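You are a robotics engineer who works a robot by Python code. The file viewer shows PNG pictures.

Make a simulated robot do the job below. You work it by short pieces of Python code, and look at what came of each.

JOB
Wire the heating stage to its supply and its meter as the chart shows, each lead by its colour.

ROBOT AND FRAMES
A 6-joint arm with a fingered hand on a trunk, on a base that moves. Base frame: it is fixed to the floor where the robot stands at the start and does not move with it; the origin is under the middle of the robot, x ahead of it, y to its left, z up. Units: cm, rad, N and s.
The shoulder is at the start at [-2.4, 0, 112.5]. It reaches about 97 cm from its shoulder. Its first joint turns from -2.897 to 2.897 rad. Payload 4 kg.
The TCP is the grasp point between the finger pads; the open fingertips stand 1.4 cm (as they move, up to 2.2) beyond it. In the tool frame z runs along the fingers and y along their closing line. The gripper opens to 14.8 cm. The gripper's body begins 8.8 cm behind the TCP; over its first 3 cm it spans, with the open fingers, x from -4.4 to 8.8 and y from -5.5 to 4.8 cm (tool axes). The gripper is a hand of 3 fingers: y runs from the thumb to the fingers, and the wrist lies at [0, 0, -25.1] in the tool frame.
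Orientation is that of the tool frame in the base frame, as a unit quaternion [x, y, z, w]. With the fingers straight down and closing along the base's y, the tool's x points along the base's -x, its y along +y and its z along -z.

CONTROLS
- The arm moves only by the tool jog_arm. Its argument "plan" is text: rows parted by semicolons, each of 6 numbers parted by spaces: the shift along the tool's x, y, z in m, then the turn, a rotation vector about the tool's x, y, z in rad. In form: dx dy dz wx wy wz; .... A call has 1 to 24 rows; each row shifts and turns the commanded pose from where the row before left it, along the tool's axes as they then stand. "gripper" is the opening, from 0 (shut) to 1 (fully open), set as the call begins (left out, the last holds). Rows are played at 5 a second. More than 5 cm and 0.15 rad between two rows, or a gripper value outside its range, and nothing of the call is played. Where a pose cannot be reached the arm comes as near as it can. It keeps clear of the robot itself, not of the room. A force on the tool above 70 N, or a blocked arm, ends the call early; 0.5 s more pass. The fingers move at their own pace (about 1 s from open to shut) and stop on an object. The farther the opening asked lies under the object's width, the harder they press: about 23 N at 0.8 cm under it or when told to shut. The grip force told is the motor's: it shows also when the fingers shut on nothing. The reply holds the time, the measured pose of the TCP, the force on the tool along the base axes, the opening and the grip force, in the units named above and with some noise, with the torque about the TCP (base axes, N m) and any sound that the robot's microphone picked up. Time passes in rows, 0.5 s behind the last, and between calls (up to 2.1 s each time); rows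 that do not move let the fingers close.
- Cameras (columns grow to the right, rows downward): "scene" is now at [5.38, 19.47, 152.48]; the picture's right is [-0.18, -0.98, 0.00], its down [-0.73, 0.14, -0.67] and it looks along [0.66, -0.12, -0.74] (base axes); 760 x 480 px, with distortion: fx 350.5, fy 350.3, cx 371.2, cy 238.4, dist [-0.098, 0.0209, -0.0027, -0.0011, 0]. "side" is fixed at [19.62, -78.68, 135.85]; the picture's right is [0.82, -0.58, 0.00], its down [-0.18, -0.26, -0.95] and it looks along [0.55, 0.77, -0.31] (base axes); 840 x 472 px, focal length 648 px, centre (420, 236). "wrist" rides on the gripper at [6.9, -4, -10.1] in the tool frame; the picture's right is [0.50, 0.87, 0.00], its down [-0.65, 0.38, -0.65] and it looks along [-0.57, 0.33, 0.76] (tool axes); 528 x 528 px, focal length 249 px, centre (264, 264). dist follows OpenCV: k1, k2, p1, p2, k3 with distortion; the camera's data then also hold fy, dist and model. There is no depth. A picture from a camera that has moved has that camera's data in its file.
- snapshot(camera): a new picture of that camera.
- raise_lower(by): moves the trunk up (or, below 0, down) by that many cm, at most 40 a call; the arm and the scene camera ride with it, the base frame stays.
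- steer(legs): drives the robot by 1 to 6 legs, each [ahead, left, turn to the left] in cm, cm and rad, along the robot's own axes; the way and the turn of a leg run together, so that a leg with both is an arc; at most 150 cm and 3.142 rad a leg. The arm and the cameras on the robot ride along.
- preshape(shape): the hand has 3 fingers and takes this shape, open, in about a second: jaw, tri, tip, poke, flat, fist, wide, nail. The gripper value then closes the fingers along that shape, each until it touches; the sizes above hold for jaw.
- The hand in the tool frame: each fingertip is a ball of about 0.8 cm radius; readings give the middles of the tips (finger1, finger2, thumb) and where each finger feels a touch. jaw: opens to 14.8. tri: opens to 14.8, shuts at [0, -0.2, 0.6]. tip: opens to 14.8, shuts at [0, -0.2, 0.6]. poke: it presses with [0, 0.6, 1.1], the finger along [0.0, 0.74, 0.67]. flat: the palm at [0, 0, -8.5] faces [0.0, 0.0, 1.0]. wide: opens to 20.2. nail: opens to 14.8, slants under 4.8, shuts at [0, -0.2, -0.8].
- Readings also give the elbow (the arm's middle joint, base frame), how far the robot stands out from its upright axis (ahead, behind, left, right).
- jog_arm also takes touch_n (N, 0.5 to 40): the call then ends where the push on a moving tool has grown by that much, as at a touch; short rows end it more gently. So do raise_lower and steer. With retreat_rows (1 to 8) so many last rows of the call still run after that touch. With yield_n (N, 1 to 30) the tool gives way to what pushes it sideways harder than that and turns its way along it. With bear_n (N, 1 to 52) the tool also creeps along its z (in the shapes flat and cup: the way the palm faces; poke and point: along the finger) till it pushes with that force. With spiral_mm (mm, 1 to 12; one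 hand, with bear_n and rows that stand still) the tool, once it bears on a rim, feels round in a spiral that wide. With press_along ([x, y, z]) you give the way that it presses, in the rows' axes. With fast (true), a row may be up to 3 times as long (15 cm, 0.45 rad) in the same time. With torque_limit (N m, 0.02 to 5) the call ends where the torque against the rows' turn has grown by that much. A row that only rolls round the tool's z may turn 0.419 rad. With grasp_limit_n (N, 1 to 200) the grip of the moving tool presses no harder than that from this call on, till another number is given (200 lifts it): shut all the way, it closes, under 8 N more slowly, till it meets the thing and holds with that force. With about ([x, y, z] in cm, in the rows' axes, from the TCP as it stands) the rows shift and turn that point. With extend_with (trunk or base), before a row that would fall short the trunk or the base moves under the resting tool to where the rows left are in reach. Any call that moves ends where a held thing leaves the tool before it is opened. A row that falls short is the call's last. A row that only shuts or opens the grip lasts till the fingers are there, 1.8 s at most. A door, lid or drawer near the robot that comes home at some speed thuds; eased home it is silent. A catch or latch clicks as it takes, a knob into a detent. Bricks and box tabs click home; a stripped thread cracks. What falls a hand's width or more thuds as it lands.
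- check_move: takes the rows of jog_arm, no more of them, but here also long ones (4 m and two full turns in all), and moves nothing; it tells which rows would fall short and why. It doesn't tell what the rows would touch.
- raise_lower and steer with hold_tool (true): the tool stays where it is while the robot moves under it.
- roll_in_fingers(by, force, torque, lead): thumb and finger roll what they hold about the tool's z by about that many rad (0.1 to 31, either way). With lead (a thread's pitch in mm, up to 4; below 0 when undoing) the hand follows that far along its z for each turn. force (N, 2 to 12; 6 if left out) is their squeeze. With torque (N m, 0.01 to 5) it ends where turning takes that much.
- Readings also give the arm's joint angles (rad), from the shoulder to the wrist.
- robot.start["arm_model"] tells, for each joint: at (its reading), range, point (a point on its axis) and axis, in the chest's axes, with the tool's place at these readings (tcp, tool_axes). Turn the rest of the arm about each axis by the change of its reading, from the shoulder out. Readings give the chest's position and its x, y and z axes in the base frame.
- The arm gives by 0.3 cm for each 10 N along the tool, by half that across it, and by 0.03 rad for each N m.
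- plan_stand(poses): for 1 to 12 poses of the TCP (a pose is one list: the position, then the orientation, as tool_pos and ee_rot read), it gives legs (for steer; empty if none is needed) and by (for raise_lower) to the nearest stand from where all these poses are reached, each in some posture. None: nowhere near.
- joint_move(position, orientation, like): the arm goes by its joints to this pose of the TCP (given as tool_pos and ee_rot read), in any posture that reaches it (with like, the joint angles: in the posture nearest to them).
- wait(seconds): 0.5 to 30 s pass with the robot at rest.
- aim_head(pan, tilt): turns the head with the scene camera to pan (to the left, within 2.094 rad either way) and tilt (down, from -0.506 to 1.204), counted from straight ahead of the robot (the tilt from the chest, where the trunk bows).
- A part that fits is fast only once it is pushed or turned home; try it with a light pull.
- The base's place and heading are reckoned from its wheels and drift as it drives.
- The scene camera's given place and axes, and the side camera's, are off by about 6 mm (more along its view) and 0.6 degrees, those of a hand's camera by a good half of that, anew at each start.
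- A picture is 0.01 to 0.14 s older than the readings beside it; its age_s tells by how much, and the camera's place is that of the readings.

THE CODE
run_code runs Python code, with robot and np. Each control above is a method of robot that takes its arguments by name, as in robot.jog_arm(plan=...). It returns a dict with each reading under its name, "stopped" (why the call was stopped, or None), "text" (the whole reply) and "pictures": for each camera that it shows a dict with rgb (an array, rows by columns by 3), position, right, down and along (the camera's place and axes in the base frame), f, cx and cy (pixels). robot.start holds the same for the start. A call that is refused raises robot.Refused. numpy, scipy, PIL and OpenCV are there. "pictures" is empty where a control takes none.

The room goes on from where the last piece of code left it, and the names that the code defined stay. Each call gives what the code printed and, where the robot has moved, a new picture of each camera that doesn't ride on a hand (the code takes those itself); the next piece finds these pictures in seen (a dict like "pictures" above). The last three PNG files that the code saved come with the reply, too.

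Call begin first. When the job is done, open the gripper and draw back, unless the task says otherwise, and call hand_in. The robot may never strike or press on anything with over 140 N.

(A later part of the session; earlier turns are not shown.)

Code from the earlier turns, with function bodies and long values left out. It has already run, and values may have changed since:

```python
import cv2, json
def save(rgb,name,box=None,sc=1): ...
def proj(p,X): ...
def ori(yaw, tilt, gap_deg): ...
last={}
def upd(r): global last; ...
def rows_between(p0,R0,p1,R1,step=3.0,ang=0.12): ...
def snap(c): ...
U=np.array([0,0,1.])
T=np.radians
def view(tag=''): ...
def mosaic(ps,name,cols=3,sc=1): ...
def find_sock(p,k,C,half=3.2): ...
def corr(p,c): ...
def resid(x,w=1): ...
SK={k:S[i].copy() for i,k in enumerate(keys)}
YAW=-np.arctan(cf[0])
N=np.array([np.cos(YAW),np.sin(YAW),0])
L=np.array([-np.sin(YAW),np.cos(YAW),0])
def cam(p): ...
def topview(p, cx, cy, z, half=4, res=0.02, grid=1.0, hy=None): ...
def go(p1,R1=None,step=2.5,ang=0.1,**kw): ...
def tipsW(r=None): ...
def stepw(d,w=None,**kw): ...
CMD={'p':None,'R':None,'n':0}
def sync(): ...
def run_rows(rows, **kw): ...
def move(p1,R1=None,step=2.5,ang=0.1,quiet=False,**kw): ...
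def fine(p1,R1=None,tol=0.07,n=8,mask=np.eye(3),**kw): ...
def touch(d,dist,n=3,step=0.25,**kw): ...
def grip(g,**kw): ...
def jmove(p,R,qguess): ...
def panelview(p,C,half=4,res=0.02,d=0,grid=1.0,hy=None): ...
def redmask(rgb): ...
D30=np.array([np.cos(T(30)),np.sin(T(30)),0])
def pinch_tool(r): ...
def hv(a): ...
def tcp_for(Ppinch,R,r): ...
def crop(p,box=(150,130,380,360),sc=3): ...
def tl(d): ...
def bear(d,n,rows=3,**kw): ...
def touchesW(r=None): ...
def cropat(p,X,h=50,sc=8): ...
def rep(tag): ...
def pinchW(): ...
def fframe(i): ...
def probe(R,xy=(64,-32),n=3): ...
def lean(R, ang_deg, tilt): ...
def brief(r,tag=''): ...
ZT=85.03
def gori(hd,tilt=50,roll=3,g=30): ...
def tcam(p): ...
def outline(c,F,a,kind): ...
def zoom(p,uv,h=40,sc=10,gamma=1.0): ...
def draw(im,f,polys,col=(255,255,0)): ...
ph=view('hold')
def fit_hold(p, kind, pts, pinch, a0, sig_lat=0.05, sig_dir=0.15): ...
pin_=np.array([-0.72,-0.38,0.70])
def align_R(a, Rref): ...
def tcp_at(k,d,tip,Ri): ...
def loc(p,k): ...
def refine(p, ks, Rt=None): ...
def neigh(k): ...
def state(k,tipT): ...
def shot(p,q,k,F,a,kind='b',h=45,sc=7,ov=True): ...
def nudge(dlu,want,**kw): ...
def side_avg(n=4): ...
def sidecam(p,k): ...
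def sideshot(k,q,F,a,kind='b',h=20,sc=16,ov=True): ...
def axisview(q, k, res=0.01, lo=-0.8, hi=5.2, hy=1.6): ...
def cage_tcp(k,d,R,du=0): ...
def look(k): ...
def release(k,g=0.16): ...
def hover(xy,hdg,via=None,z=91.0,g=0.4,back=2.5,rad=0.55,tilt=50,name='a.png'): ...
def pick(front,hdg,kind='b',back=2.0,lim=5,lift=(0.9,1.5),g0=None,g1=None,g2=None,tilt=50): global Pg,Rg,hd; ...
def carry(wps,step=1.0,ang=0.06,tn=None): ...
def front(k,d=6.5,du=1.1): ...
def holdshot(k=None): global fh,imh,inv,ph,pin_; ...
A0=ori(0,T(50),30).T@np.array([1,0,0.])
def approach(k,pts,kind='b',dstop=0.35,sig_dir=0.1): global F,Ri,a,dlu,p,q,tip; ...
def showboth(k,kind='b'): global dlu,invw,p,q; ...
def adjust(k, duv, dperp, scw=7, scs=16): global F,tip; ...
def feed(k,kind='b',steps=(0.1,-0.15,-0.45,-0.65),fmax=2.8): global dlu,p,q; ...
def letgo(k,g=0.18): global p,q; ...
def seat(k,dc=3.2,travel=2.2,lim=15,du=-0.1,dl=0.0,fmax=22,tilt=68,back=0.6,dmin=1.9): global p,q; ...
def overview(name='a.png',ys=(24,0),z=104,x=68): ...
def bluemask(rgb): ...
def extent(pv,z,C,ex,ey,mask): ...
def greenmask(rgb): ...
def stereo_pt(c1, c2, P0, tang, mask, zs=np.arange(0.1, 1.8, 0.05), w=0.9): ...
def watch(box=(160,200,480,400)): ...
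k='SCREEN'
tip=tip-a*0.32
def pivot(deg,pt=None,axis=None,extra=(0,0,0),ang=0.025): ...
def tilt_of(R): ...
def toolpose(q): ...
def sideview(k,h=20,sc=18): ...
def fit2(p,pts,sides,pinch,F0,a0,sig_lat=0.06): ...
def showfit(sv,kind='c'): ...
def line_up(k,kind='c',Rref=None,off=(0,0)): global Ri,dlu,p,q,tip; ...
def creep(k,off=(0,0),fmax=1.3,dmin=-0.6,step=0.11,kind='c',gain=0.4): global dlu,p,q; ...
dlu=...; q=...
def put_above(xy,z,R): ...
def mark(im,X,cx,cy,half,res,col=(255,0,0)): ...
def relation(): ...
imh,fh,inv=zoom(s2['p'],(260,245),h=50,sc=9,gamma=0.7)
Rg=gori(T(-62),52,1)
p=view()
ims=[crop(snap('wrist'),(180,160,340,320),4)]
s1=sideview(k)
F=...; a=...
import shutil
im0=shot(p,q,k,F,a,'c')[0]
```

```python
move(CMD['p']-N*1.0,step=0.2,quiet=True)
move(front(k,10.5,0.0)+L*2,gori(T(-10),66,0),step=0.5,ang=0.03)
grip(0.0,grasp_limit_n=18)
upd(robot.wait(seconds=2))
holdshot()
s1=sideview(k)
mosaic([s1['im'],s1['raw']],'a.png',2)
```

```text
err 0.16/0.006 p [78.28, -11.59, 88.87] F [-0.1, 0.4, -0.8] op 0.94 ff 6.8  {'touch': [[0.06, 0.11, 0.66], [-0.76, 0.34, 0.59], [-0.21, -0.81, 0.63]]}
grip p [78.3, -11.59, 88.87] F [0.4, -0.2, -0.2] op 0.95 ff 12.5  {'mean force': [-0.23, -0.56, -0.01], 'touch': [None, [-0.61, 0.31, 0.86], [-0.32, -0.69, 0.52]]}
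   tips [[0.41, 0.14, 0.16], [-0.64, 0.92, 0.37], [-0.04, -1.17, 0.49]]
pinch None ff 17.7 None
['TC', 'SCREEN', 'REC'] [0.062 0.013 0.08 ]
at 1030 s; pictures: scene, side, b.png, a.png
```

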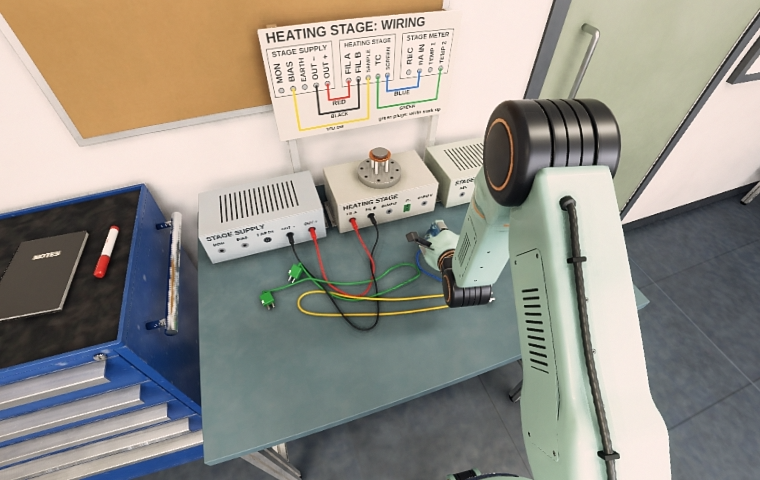

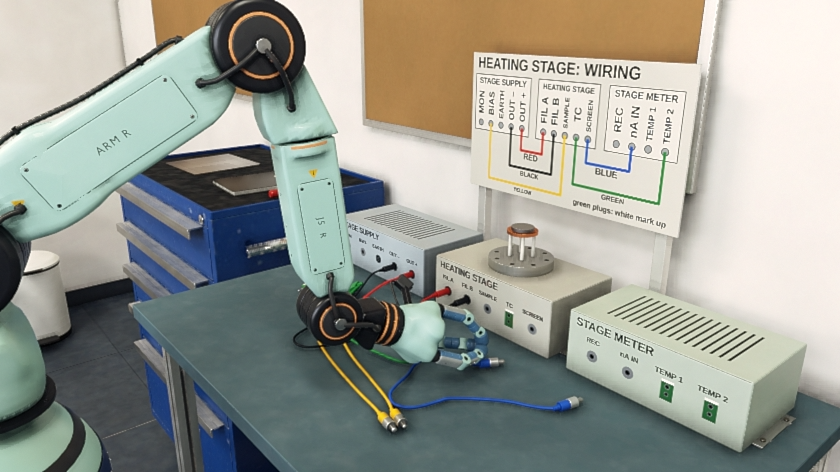

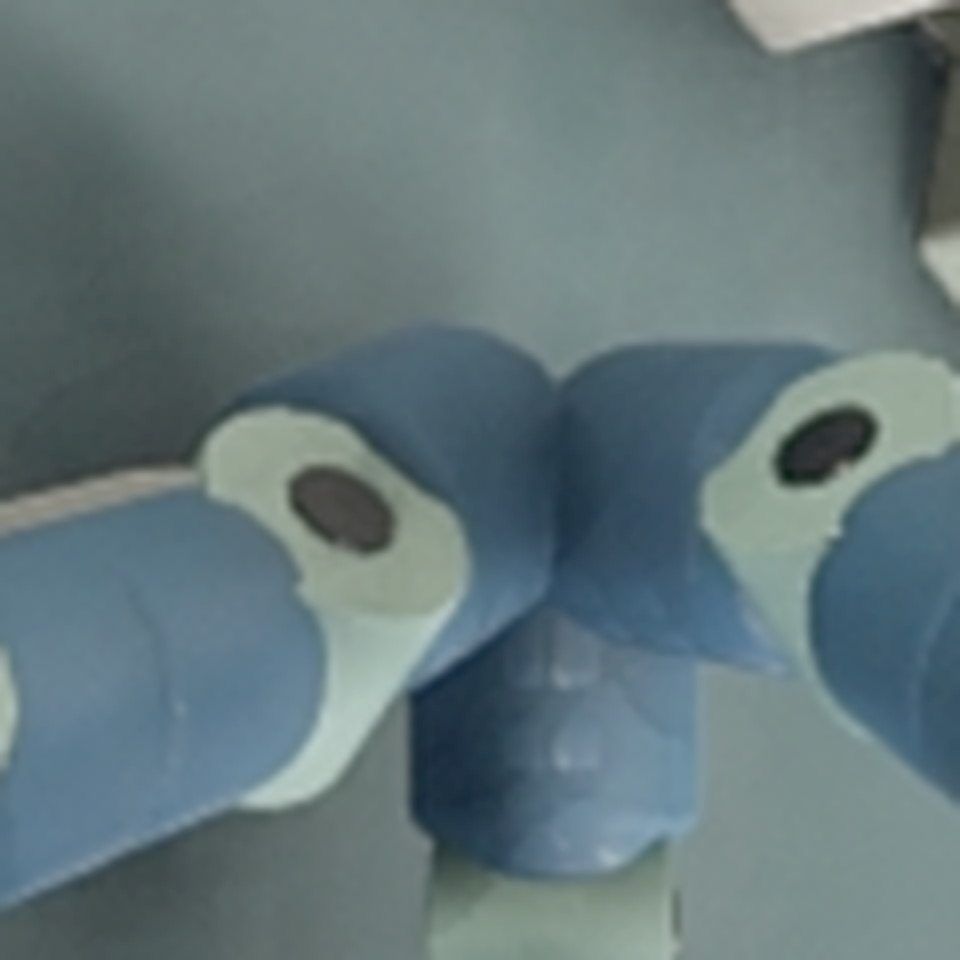

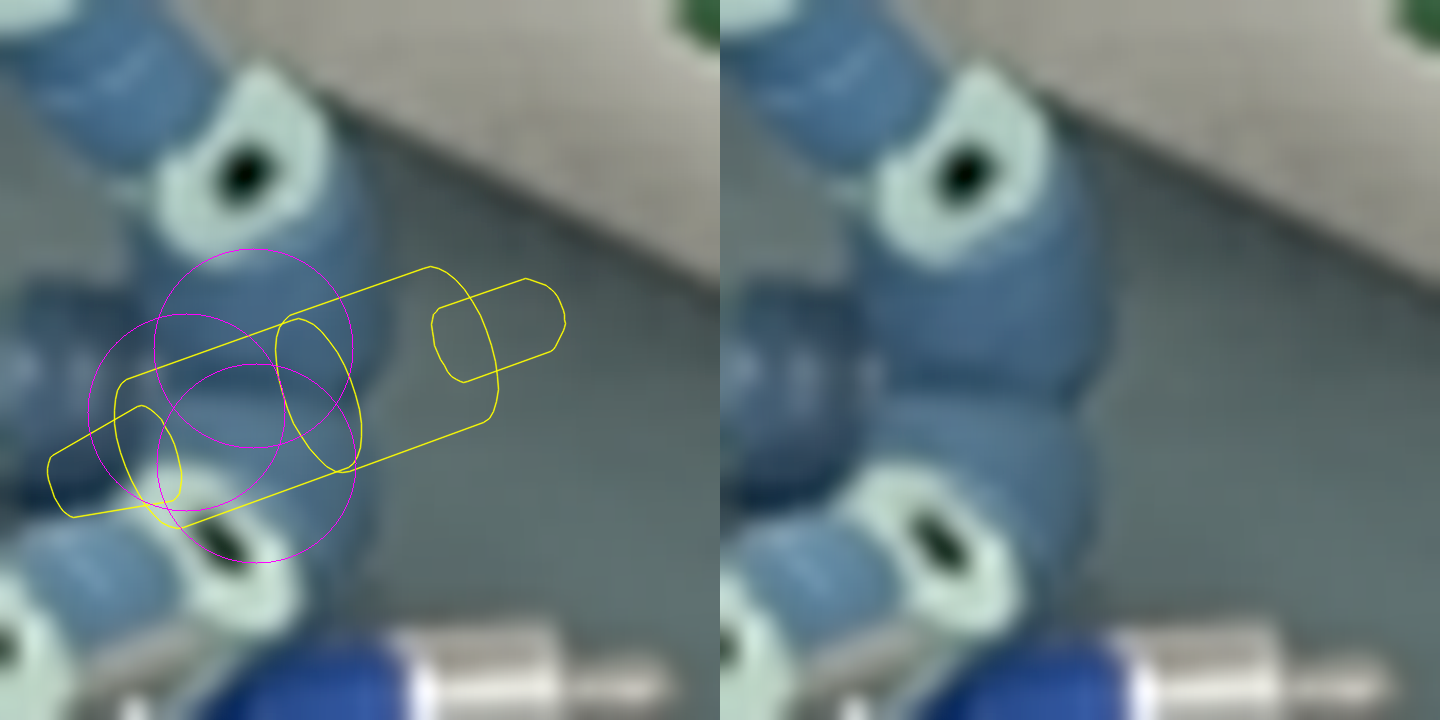

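```python
move(CMD['p']+U*3,gori(T(-10),52,2),gripper=0.3,grasp_limit_n=200,quiet=True)
c=hover((80.5,-12.5),-15,z=92.0,back=2.5,rad=0.7)
```

```text
-> [ 78.085 -11.853  96.   ] q [ 0.184  0.457  2.107  0.029 -0.426  1.131] min|j6| 0.43 margin 0.46 jump 0.06 e 0.0000
  -> [ 78.085 -11.853  92.   ] q [ 0.182  0.554  2.099  0.028 -0.516  1.134] min|j6| 0.46 margin 0.46 jump 0.03 e 0.0000
 p [78.03, -11.66, 92.09] F [0.5, -0.2, 0.0] op 6.01 ff 0.1
at 1033 s; pictures: scene, side, a.png
```

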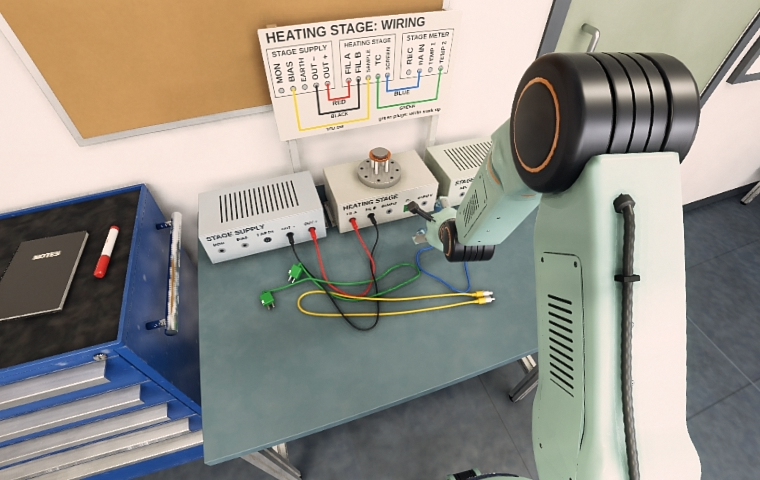

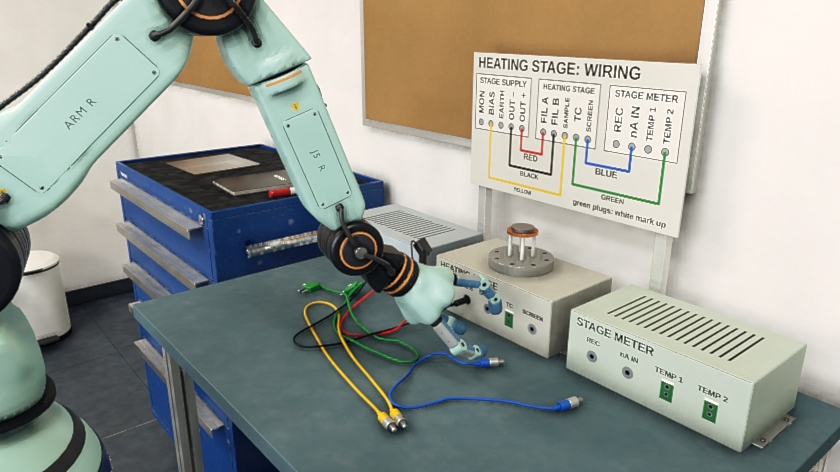

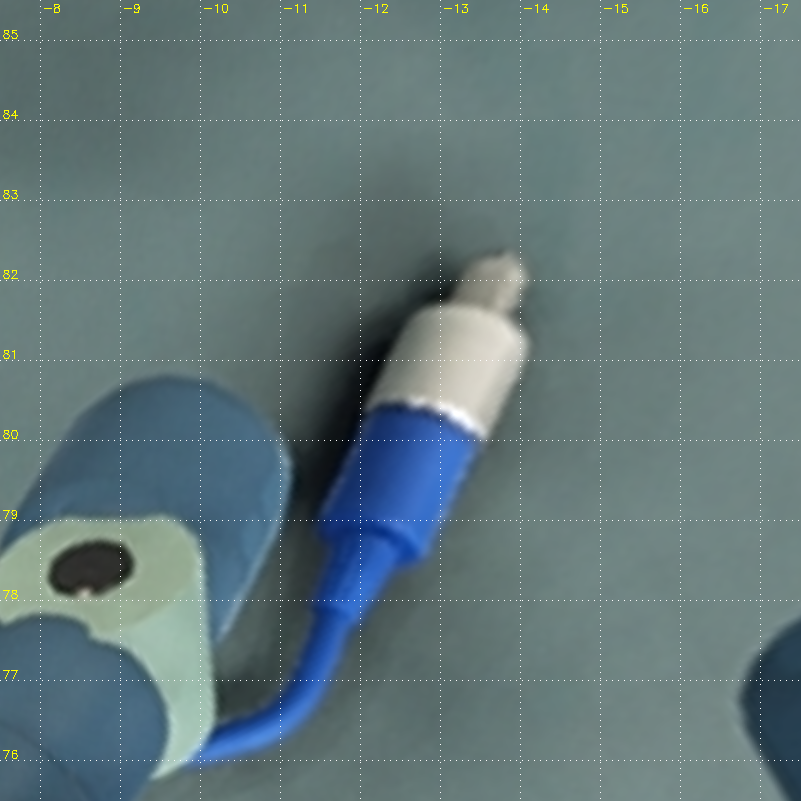

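```python
pick((81.35,-13.4),-25,kind='c',back=2.0,g0=0.17,g1=0.135,g2=0.065,lift=(0.9,1.5))
if last.get('touch'):
    holdshot()
    Rg=gori(T(-62),54,1)
    carry([(np.array([68,-8,91.0]),gori(T(-45),52,2)),(put_above((58.3,-2),ZT+4.5,Rg),Rg),(put_above((58.3,-2),ZT+3.0,Rg),Rg)],step=0.7,ang=0.05)
    p=view();c=cam(p)
    im=topview(c,61,-2,ZT+0.22,7,0.016);mark(im,CMD['p']+CMD['R']@pin_,61,-2,7,0.016);save(im,'a.png')
```

```text
err 0.05/0.007 p [79.58, -12.67, 87.69] F [0.3, -0.7, -0.1] op 2.5 ff 0.1  
down z 87.10 op 2.56 ff 0.1 F [-0.54, -0.53, 3.11] 
    tips [[1.79, 1.07, 0.62], [-1.73, 1.04, 0.58], [0.02, -1.99, 0.58]] 
    touch [None, [-2.47, 0.9, 1.08], [-0.5, -2.22, 1.46]] 
    W [None, [78.53, -14.27, 85.05], [80.45, -11.09, 85.03]] tipz [88.305 85.921 86.033]
down z 86.74 op 1.91 ff 0.6 F [0.09, 0.54, 7.28] 
    tips [[1.46, 0.88, 0.5], [-1.15, 0.83, 0.46], [0.0, -1.53, 0.47]] 
    touch [None, [-1.58, 0.51, 0.93], [-0.49, -1.51, 1.21]] 
    W [None, [79.09, -13.66, 85.25], [80.22, -11.65, 85.1]] tipz [87.727 85.954 85.899]
closed z 86.73 op 1.61 ff 4.8 F [0.01, 1.85, 4.25] 
    tips [[0.73, 0.37, 0.28], [-0.97, 0.77, 0.44], [0.0, -1.38, 0.51]] 
    touch [None, [-0.71, 0.24, 0.55], [-0.35, -1.35, 0.99]] 
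    W [None, [79.44, -13.14, 85.98], [80.13, -11.73, 85.38]] tipz [87.179 86.061 85.913]
lift z 87.40 op 1.70 ff 2.8 F [-0.15, 0.29, -0.52] 
    tips [[1.03, 0.63, 0.46], [-1.22, 0.69, 0.47], [-0.07, -1.62, 0.42]] 
    touch [None, [-0.99, 0.01, 0.63], [-0.39, -1.18, 0.6]] 
    W [None, [79.29, -13.11, 86.33], [79.79, -11.87, 86.33]] tipz [88.025 86.515 86.508]
lift z 88.80 op 1.69 ff 2.9 F [-0.27, 0.34, -0.17] 
    tips [[1.03, 0.63, 0.46], [-1.19, 0.7, 0.48], [-0.04, -1.5, 0.54]] 
    touch [None, [-0.99, 0.11, 0.56], [-0.38, -1.09, 0.55]] 
    W [None, [79.3, -13.1, 87.81], [79.83, -11.86, 87.8]] tipz [89.425 87.932 87.893]
pinch [-0.678 -0.493  0.59 ] ff 3.2 [None, [-0.98, 0.06, 0.51], [-0.41, -1.05, 0.56]]
  -> [68. -8. 91.] q [-0.152  0.534  2.287  1.052 -0.819  0.87 ] min|j6| 0.57 margin 0.28 jump 0.08 e 0.0000
  -> [58.213 -2.061 90.55 ] q [-0.464  0.566  2.337  1.608 -1.002  0.924] min|j6| 0.85 margin 0.23 jump 0.07 e 0.0000
  -> [58.213 -2.061 89.05 ] q [-0.462  0.612  2.326  1.583 -1.     0.966] min|j6| 1.00 margin 0.23 jump 0.02 e 0.0000
err 0.19/0.009 p [68.11, -8.02, 90.85] F [0.0, 0.3, 0.5] op 1.66 ff 2.9  {'touch': [None, [-0.92, 0.1, 0.62], [-0.39, -1.02, 0.64]]}
err 0.17/0.006 p [58.24, -2.21, 90.48] F [0.0, 0.7, 1.2] op 1.66 ff 2.9  {'touch': [None, [-0.83, 0.13, 0.62], [-0.41, -1.15, 0.65]]}
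err 0.08/0.006 p [58.26, -2.13, 89.05] F [0.3, 0.0, -0.4] op 1.66 ff 2.8  {'touch': [None, [-0.86, 0.08, 0.62], [-0.38, -1.18, 0.6]]}
at 1059 s; pictures: scene, side, b.png, a.png
```

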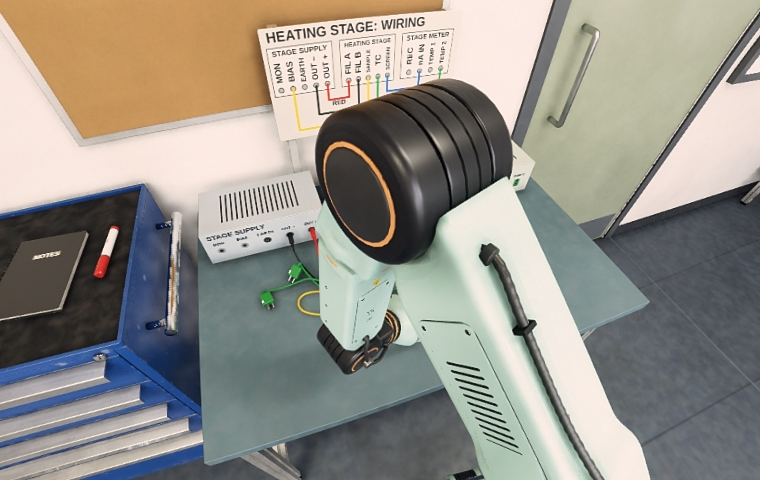

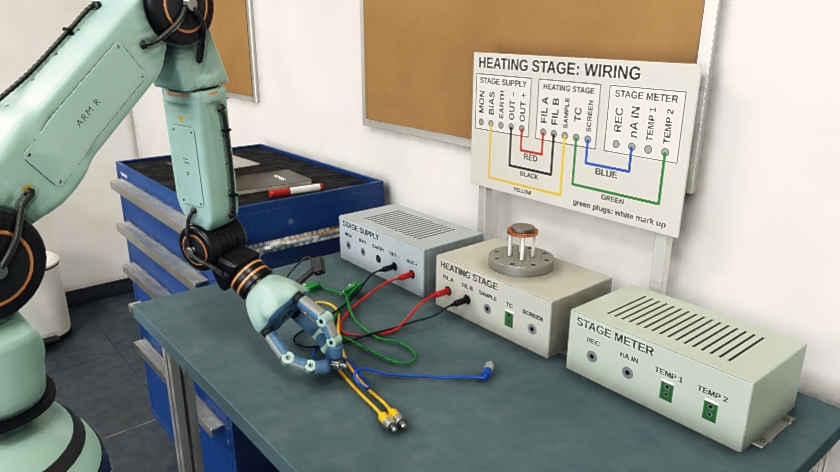

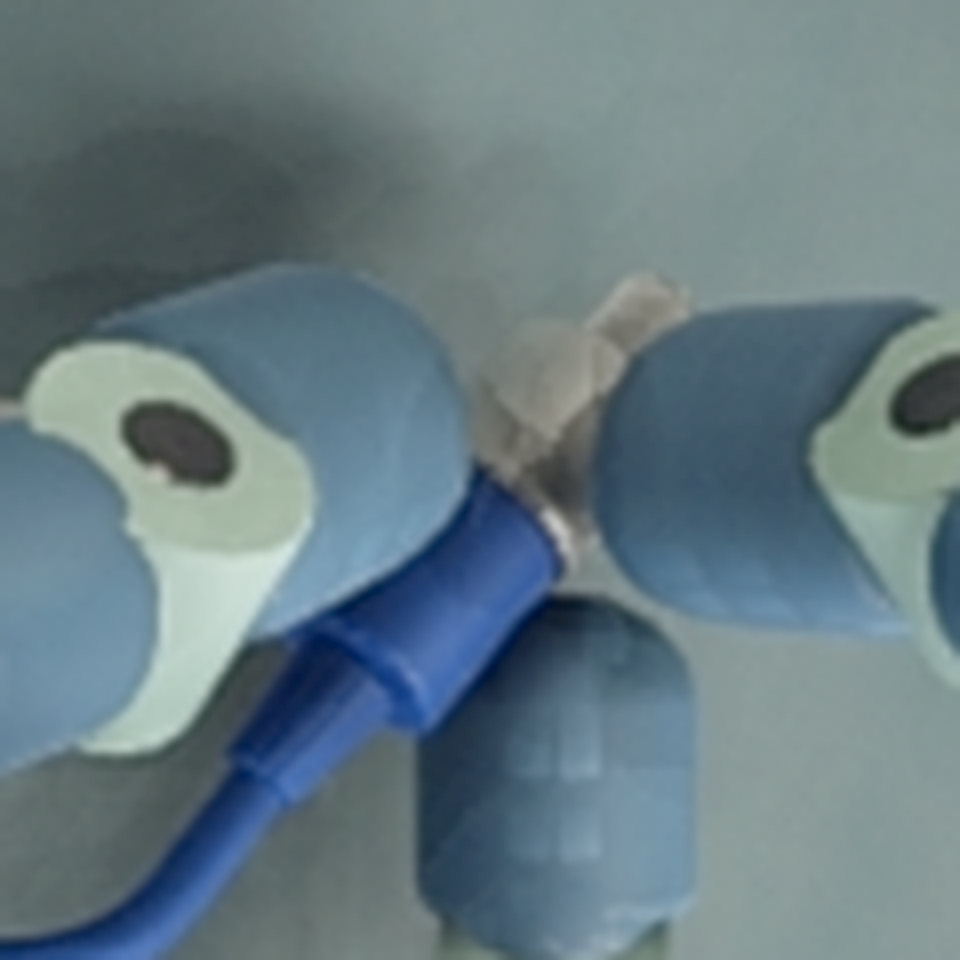

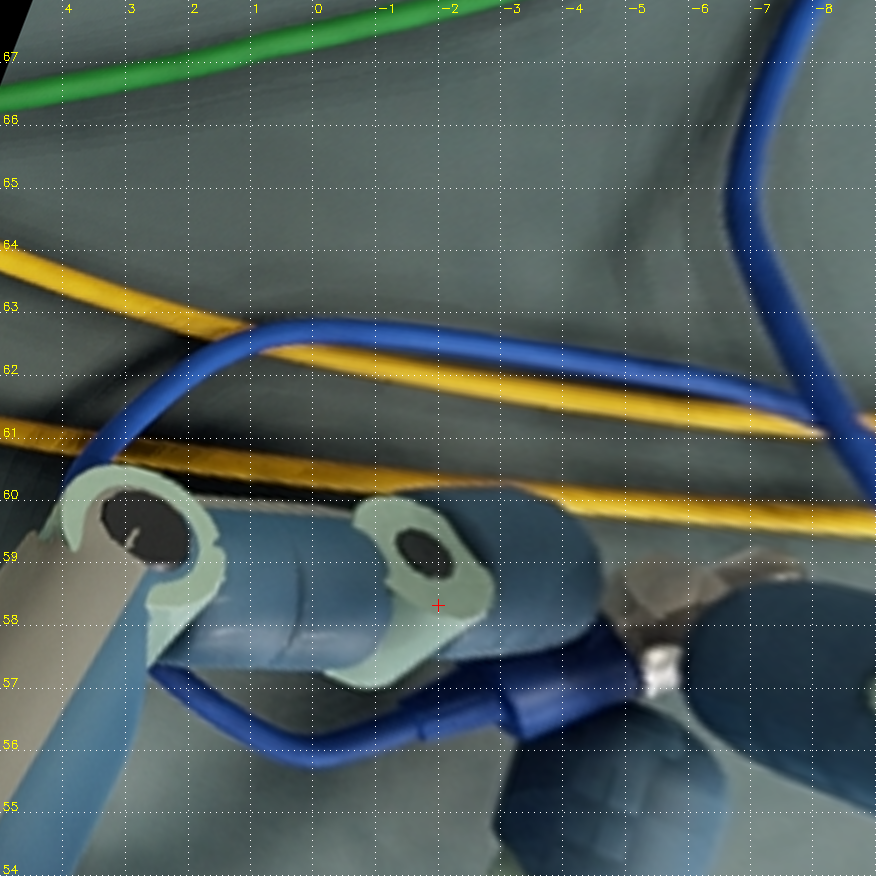

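```python
carry([(np.array([59,-3,92.5]),Rg),(np.array([71,-9,92]),gori(T(-40),52,2)),(front(k,10.5,0.3)+L*2,gori(T(-15),52,2))],step=0.7,ang=0.05)
holdshot()
s1=sideview(k)
mosaic([s1['im'],s1['raw']],'a.png',2)
```

```text
-> [59.  -3.  92.5] q [-0.434  0.508  2.339  1.615 -0.996  0.857] min|j6| 1.00 margin 0.23 jump 0.04 e 0.0000
  -> [71. -9. 92.] q [-0.086  0.52   2.241  0.933 -0.751  0.83 ] min|j6| 0.75 margin 0.23 jump 0.08 e 0.0000
  -> [ 78.25  -11.513  89.303] q [ 0.163  0.635  2.097  0.075 -0.628  1.093] min|j6| 0.63 margin 0.33 jump 0.11 e 0.0000
err 0.15/0.002 p [58.91, -3.11, 92.47] F [-0.6, -0.6, -0.3] op 1.66 ff 2.7  {'touch': [None, [-0.95, 0.19, 0.57], [-0.46, -1.05, 0.62]]}
err 0.16/0.003 p [71.15, -9.06, 91.98] F [-0.2, -0.3, 0.0] op 1.66 ff 3.3  {'touch': [None, [-0.93, 0.1, 0.58], [-0.37, -1.11, 0.62]]}
err 0.08/0.007 p [78.2, -11.56, 89.27] F [-0.1, -0.1, 0.0] op 1.66 ff 2.2  {'touch': [None, [-1.04, 0.09, 0.63], [-0.43, -1.02, 0.55]]}
pinch [-0.68  -0.45   0.588] ff 2.8 [None, [-1.06, 0.09, 0.56], [-0.35, -0.96, 0.54]]
['TC', 'SCREEN', 'REC', 'nA'] [ 0.043  0.031 -0.027]
at 1071 s; pictures: scene, side, b.png, a.png
```

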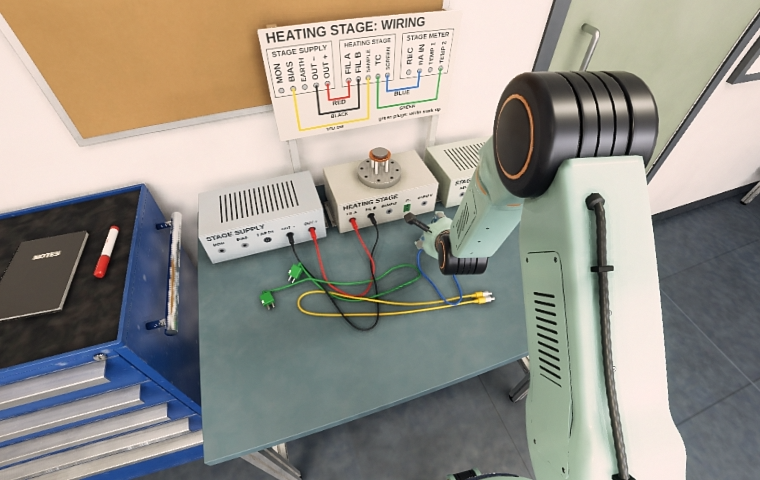

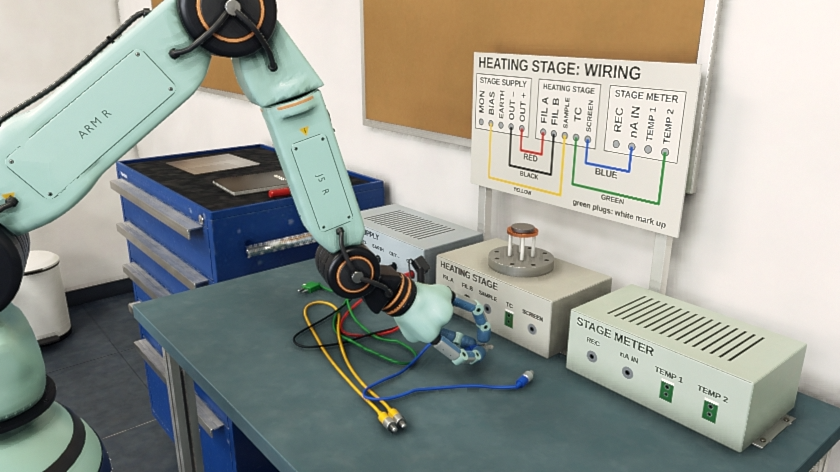

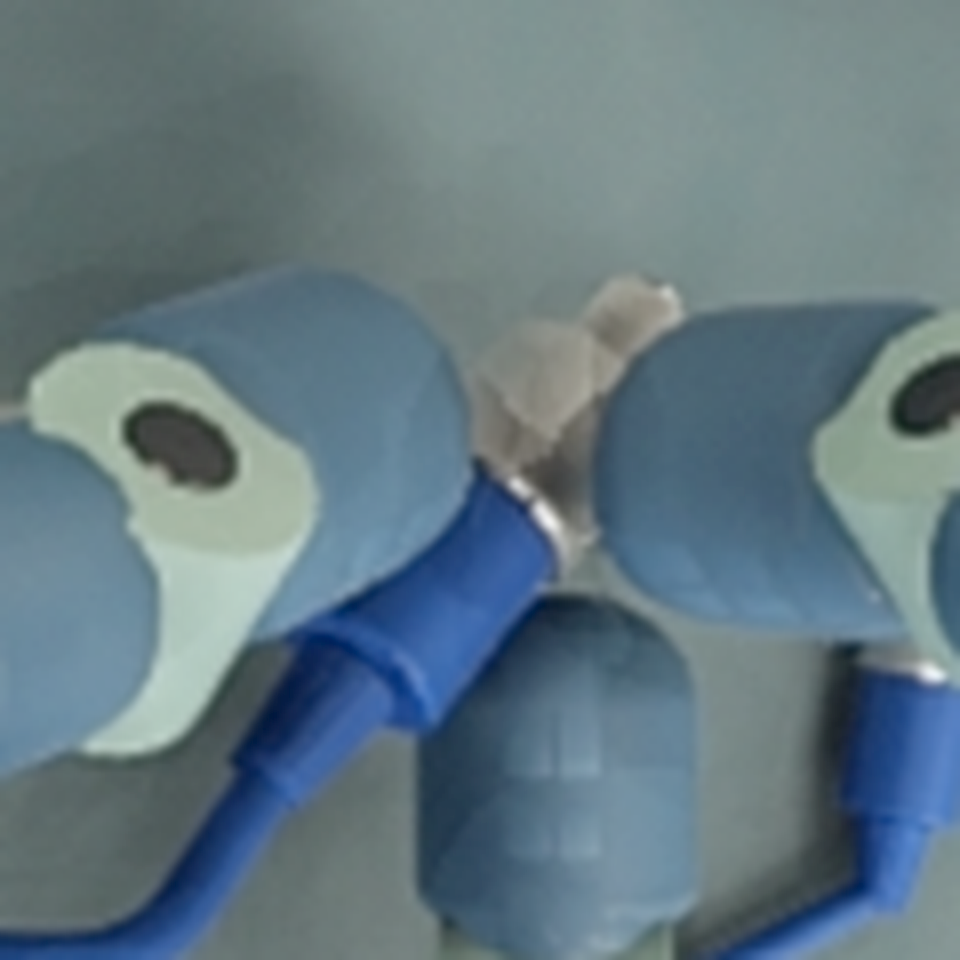

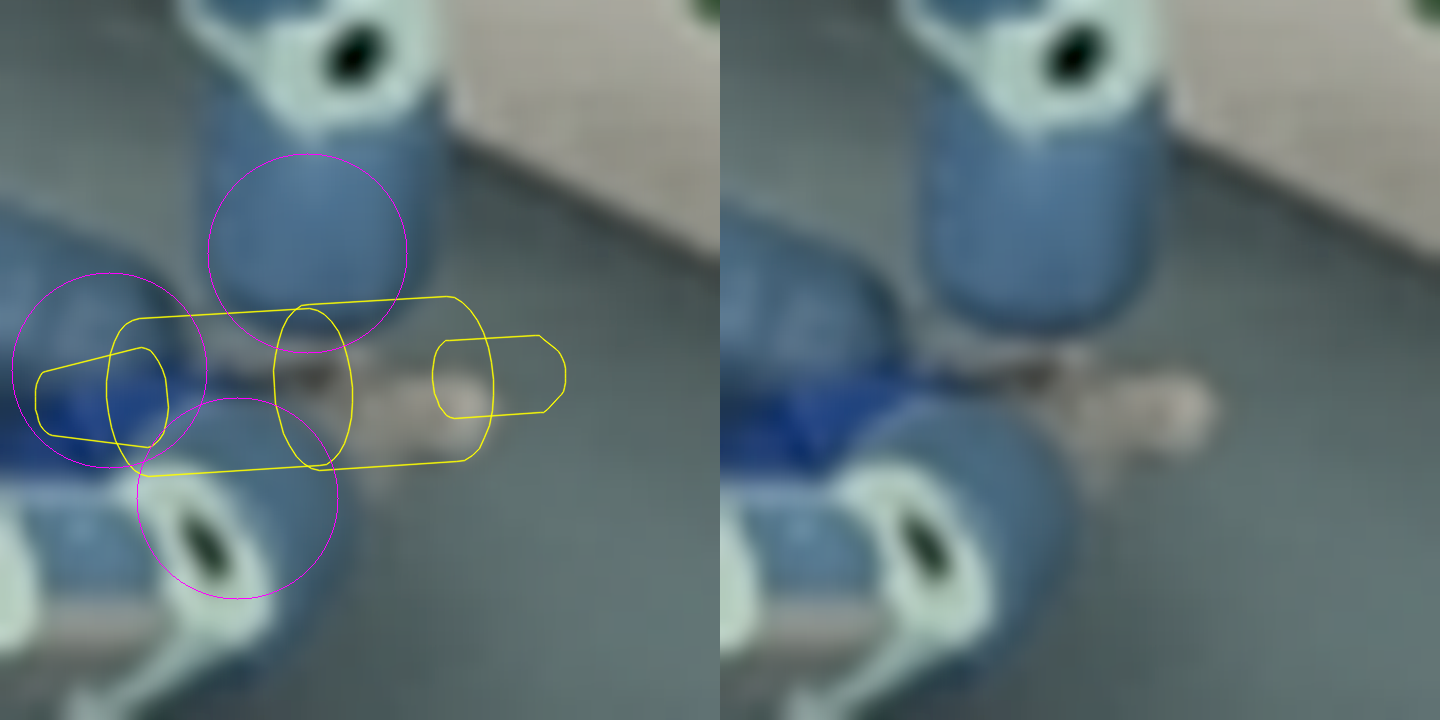

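```python
F,a=fit2(ph,[(0.85,inv((645,315))),(-3.0,inv((350,678))),(-3.9,inv((265,780)))],[(s1,[(0.6,(450,413)),(-0.2,(360,420))])],pin_,F,A0,sig_lat=0.06)
relation();showfit(s1);shutil.copy('a.png','b.png')
line_up(k,Rref=ori(YAW,T(55),30))
mosaic([shot(p,q,k,F,a,'c',h=35,sc=10)[0],shot(p,q,k,F,a,'c',h=35,sc=10,ov=False)[0]],'a.png',2)
```

```text
fit F [0.225 0.116 2.131] a [0.463 0.333 0.821] dev deg [3.284 5.382] alpha 34.8 res [ 0.7 -0.3 -0.3  0.4  0.3  0.  -0.7 -0.  -0.5 -0.5  1.1  0.   0.2  0.2]
s -0.83 up 1.73 lat 0.09
s -1.82 up 0.17 lat 1.32
s -1.97 up 0.05 lat -1.16
  -> [ 82.503 -13.32   90.006] q [ 0.342  0.714  1.91  -0.705 -0.661  1.396] min|j6| 0.63 margin 0.49 jump 0.11 e 0.0000
  -> [ 84.398 -13.178  90.006] q [ 0.326  0.736  1.846 -0.721 -0.624  1.431] min|j6| 0.62 margin 0.69 jump 0.03 e 0.0000
err 0.18/0.008 p [82.4, -13.17, 89.99] F [0.2, -0.1, -0.1] op 1.68 ff 2.8  {'touch': [None, [-0.92, 0.08, 0.62], [-0.39, -1.13, 0.54]]}
err 0.23/0.008 p [84.63, -13.21, 90.02] F [-0.5, -0.6, -1.5] op 1.67 ff 3.2  {'touch': [None, [-0.93, 0.04, 0.39], [-0.41, -1.0, 0.54]]}
tip d,l,u [1.561 0.077 0.047] socks ['TC', 'SCREEN'] F [0.11, 0.12, -0.32] ff 2.9 touch [None, [-0.88, 0.06, 0.56], [-0.43, -1.0, 0.62]]
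tip d,l,u [ 0.692 -0.02  -0.026] socks ['TC'] F [-0.07, -0.27, -0.14] ff 2.9 touch [None, [-0.89, 0.14, 0.53], [-0.39, -0.98, 0.58]]
tip d,l,u [ 0.374 -0.021 -0.019] socks ['TC'] F [-0.08, 0.03, -0.15] ff 3.2 touch [None, [-0.86, 0.08, 0.5], [-0.36, -0.91, 0.6]]
at 1078 s; pictures: scene, side, b.png, a.png
```

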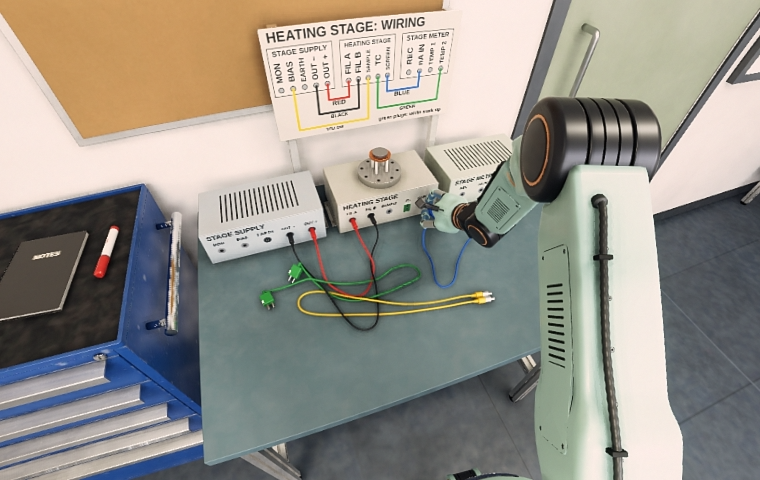

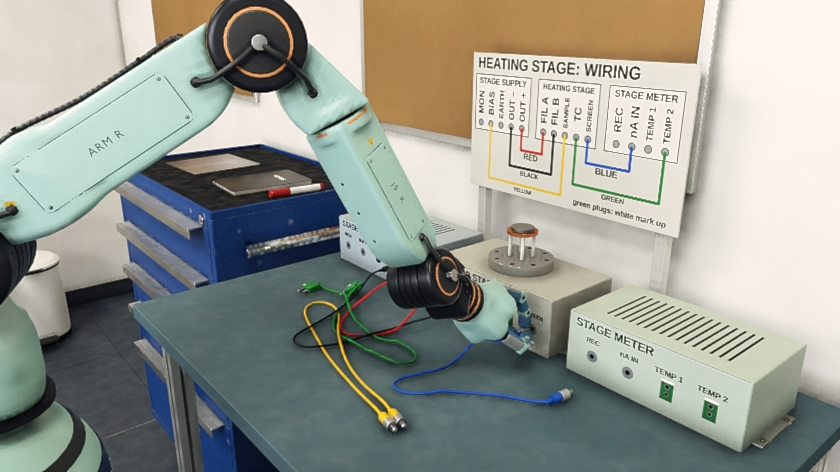

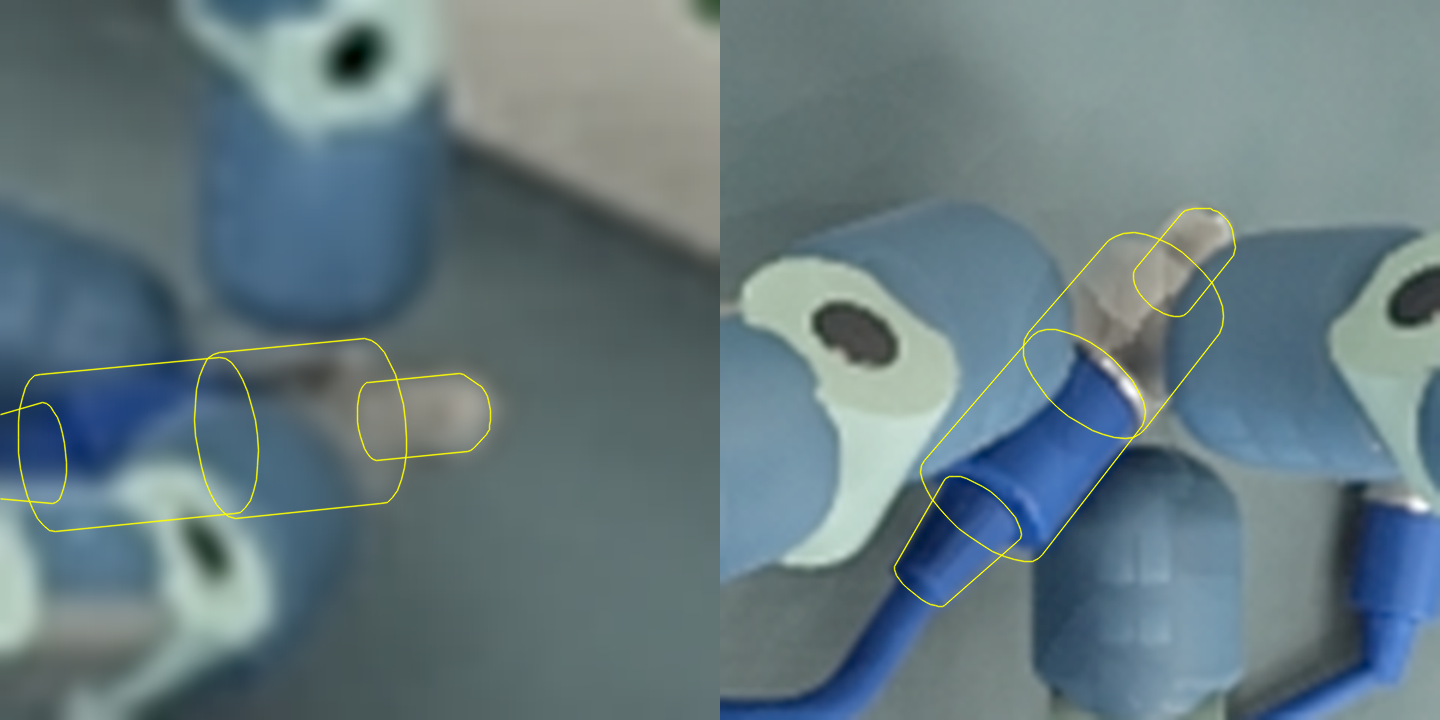

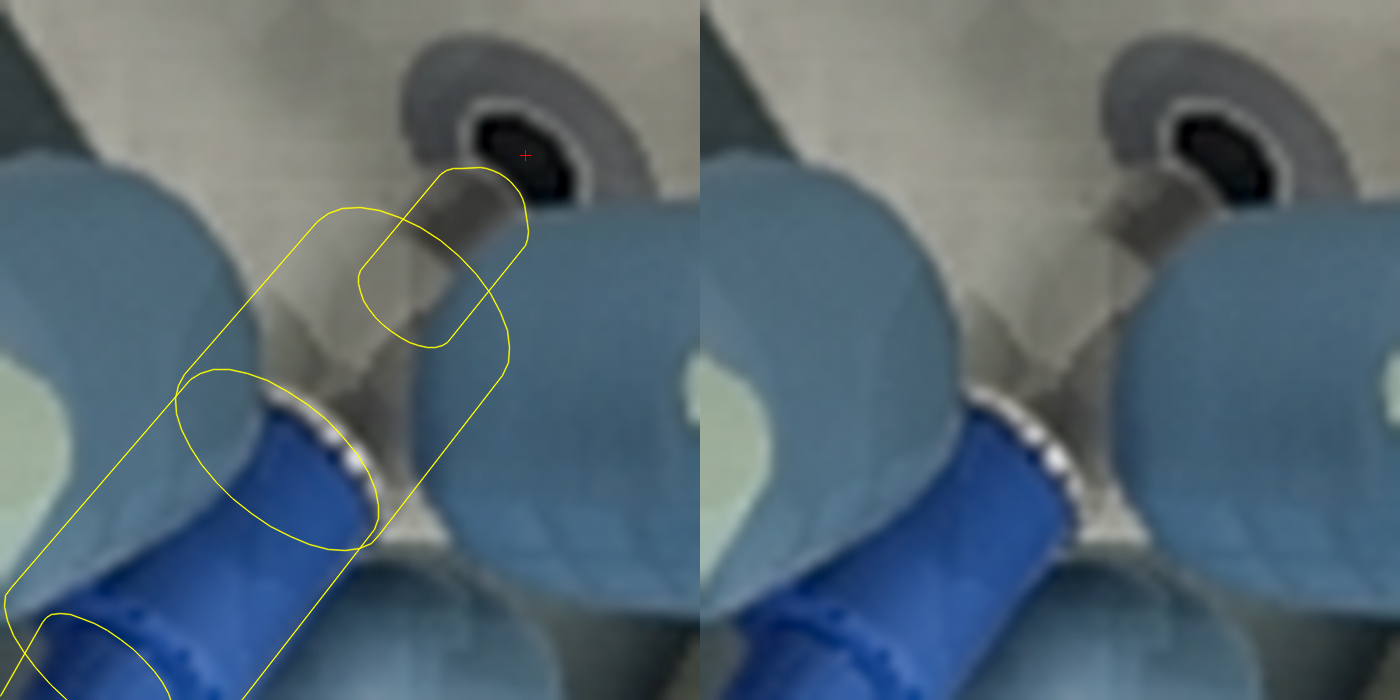

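```python
def rear_patch(p):
    u=proj(tcam(p),F-a*3.2);u0,v0=int(round(u[0])),int(round(u[1]));return u0,v0
def slipper(p0,mask):
    u0,v0=rear_patch(p0);m0=mask(p0['rgb']).astype(np.float32);t=cv2.resize(m0[v0-13:v0+13,u0-13:u0+7],None,fx=4,fy=4,interpolation=cv2.INTER_CUBIC)
    c=tcam(p0);ax=proj(c,F-a*2.2)-proj(c,F-a*3.2);n_=np.linalg.norm(ax);ax/=n_
    def f(p):
        m=cv2.resize(mask(p['rgb']).astype(np.float32)[v0-25:v0+25,u0-25:u0+19],None,fx=4,fy=4,interpolation=cv2.INTER_CUBIC)
        r=cv2.matchTemplate(m,t,cv2.TM_SQDIFF);j,i=np.unravel_index(np.argmin(r),r.shape);d=np.array([i,j])/4-12
        return np.array([d@ax/n_,(d[1]*ax[0]-d[0]*ax[1])/19])
    return f
def plugblue(rgb):
    f=rgb.astype(float);return np.clip((f[...,2]/(f[...,1]+5)-1.55)/0.3,0,1)
def work_in(k,mask,fpush=3.0,n=14,rad=0.07,goal=-0.42,maxslip=0.22,cen=(0,0)):
    global p,q,dlu
    sl=slipper(p,mask);ims=[];fN=0;ang=0;prev=np.zeros(2)
    for i in range(n):
        if fN<0.6: e=(np.array(cen)-dlu[1:])*0.4;dn=0.11 if dlu[0]>0.1 else 0.08
        else:
            dn=float(np.clip((fpush-fN)*0.035,-0.04,0.07));e=np.zeros(2)
            if fN>fpush*0.6: ang+=1.57;new=rad*np.array([np.cos(ang),np.sin(ang)]);e=new-prev;prev=new
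        run_rows(rows_between(CMD['p'],CMD['R'],CMD['p']+N*dn+L*e[0]+U*e[1],CMD['R'],0.3));hd_=last.get('heard')
        p=view('ins');q,tp,Rt,used=refine(p,neigh(k));e_=tp+Rt@tip-SK[k];dlu=np.array([-e_@N,e_@L,e_[2]])
        f_=np.array(last['mean force']);fN=-f_@N;s_=sl(p)
        print('  d,l,u',dlu,'slip',s_.round(2),'depth %.2f'%(dlu[0]-s_[0]),'F',np.array([f_@N,f_@L,f_[2]]).round(1),'ff',last['finger_force'],hd_ or '')
        ims.append(shot(p,q,k,F,a,'c',h=40,sc=5,ov=False)[0])
        if dlu[0]-s_[0]<goal or np.abs(s_).max()>maxslip or hd_ or not last.get('touch'): break
    mosaic(ims[-8:],'a.png',4)
work_in(k,plugblue)
```

```text
d,l,u [ 0.216  0.038 -0.012] slip [0. 0.] depth 0.22 F [ 0.2  0.3 -0.1] ff 3.3 
  d,l,u [ 0.134  0.004 -0.007] slip [0. 0.] depth 0.13 F [-0.  -0.2 -0.2] ff 2.6 
  d,l,u [-0.004  0.073 -0.028] slip [0. 0.] depth -0.00 F [ 0.  -0.  -0.5] ff 2.6 
  d,l,u [-0.055  0.034 -0.016] slip [-0.06 -0.04] depth 0.00 F [-0.7 -0.2 -0.2] ff 2.9 
  d,l,u [-0.096  0.    -0.016] slip [-0.06 -0.02] depth -0.04 F [-1.2 -0.1  0.1] ff 2.3 
  d,l,u [-0.199  0.018 -0.008] slip [-0.09 -0.04] depth -0.11 F [-2.2 -0.2 -0.1] ff 4.1 
  d,l,u [-0.191 -0.037  0.056] slip [-0.06  0.04] depth -0.13 F [-2.7 -0.2  0.3] ff 4.7 
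  d,l,u [-0.183 -0.09   0.011] slip [-0.06  0.04] depth -0.13 F [-2.3 -0.2  0. ] ff 5.1 
  d,l,u [-0.206 -0.06  -0.033] slip [-0.12  0.02] depth -0.09 F [-2.7 -0.4  0.1] ff 5.2 
  d,l,u [-0.212  0.091  0.048] slip [-0.19 -0.08] depth -0.02 F [-2.6 -0.2 -0.1] ff 5.1 
  d,l,u [-0.195  0.087  0.049] slip [-0.19 -0.08] depth -0.01 F [-2.8 -0.7  0.1] ff 5.2 
  d,l,u [-0.203 -0.032  0.07 ] slip [-0.11 -0.04] depth -0.09 F [-2.1  0.4 -0.3] ff 4.8 
  d,l,u [-0.209  0.054 -0.03 ] slip [-0.14 -0.09] depth -0.07 F [-1.5  0.3  0.5] ff 2.9 
  d,l,u [-0.261  0.082 -0.013] slip [-0.23 -0.12] depth -0.04 F [-2.1  0.1  0. ] ff 4.3
at 1091 s; pictures: scene, side, a.png
```

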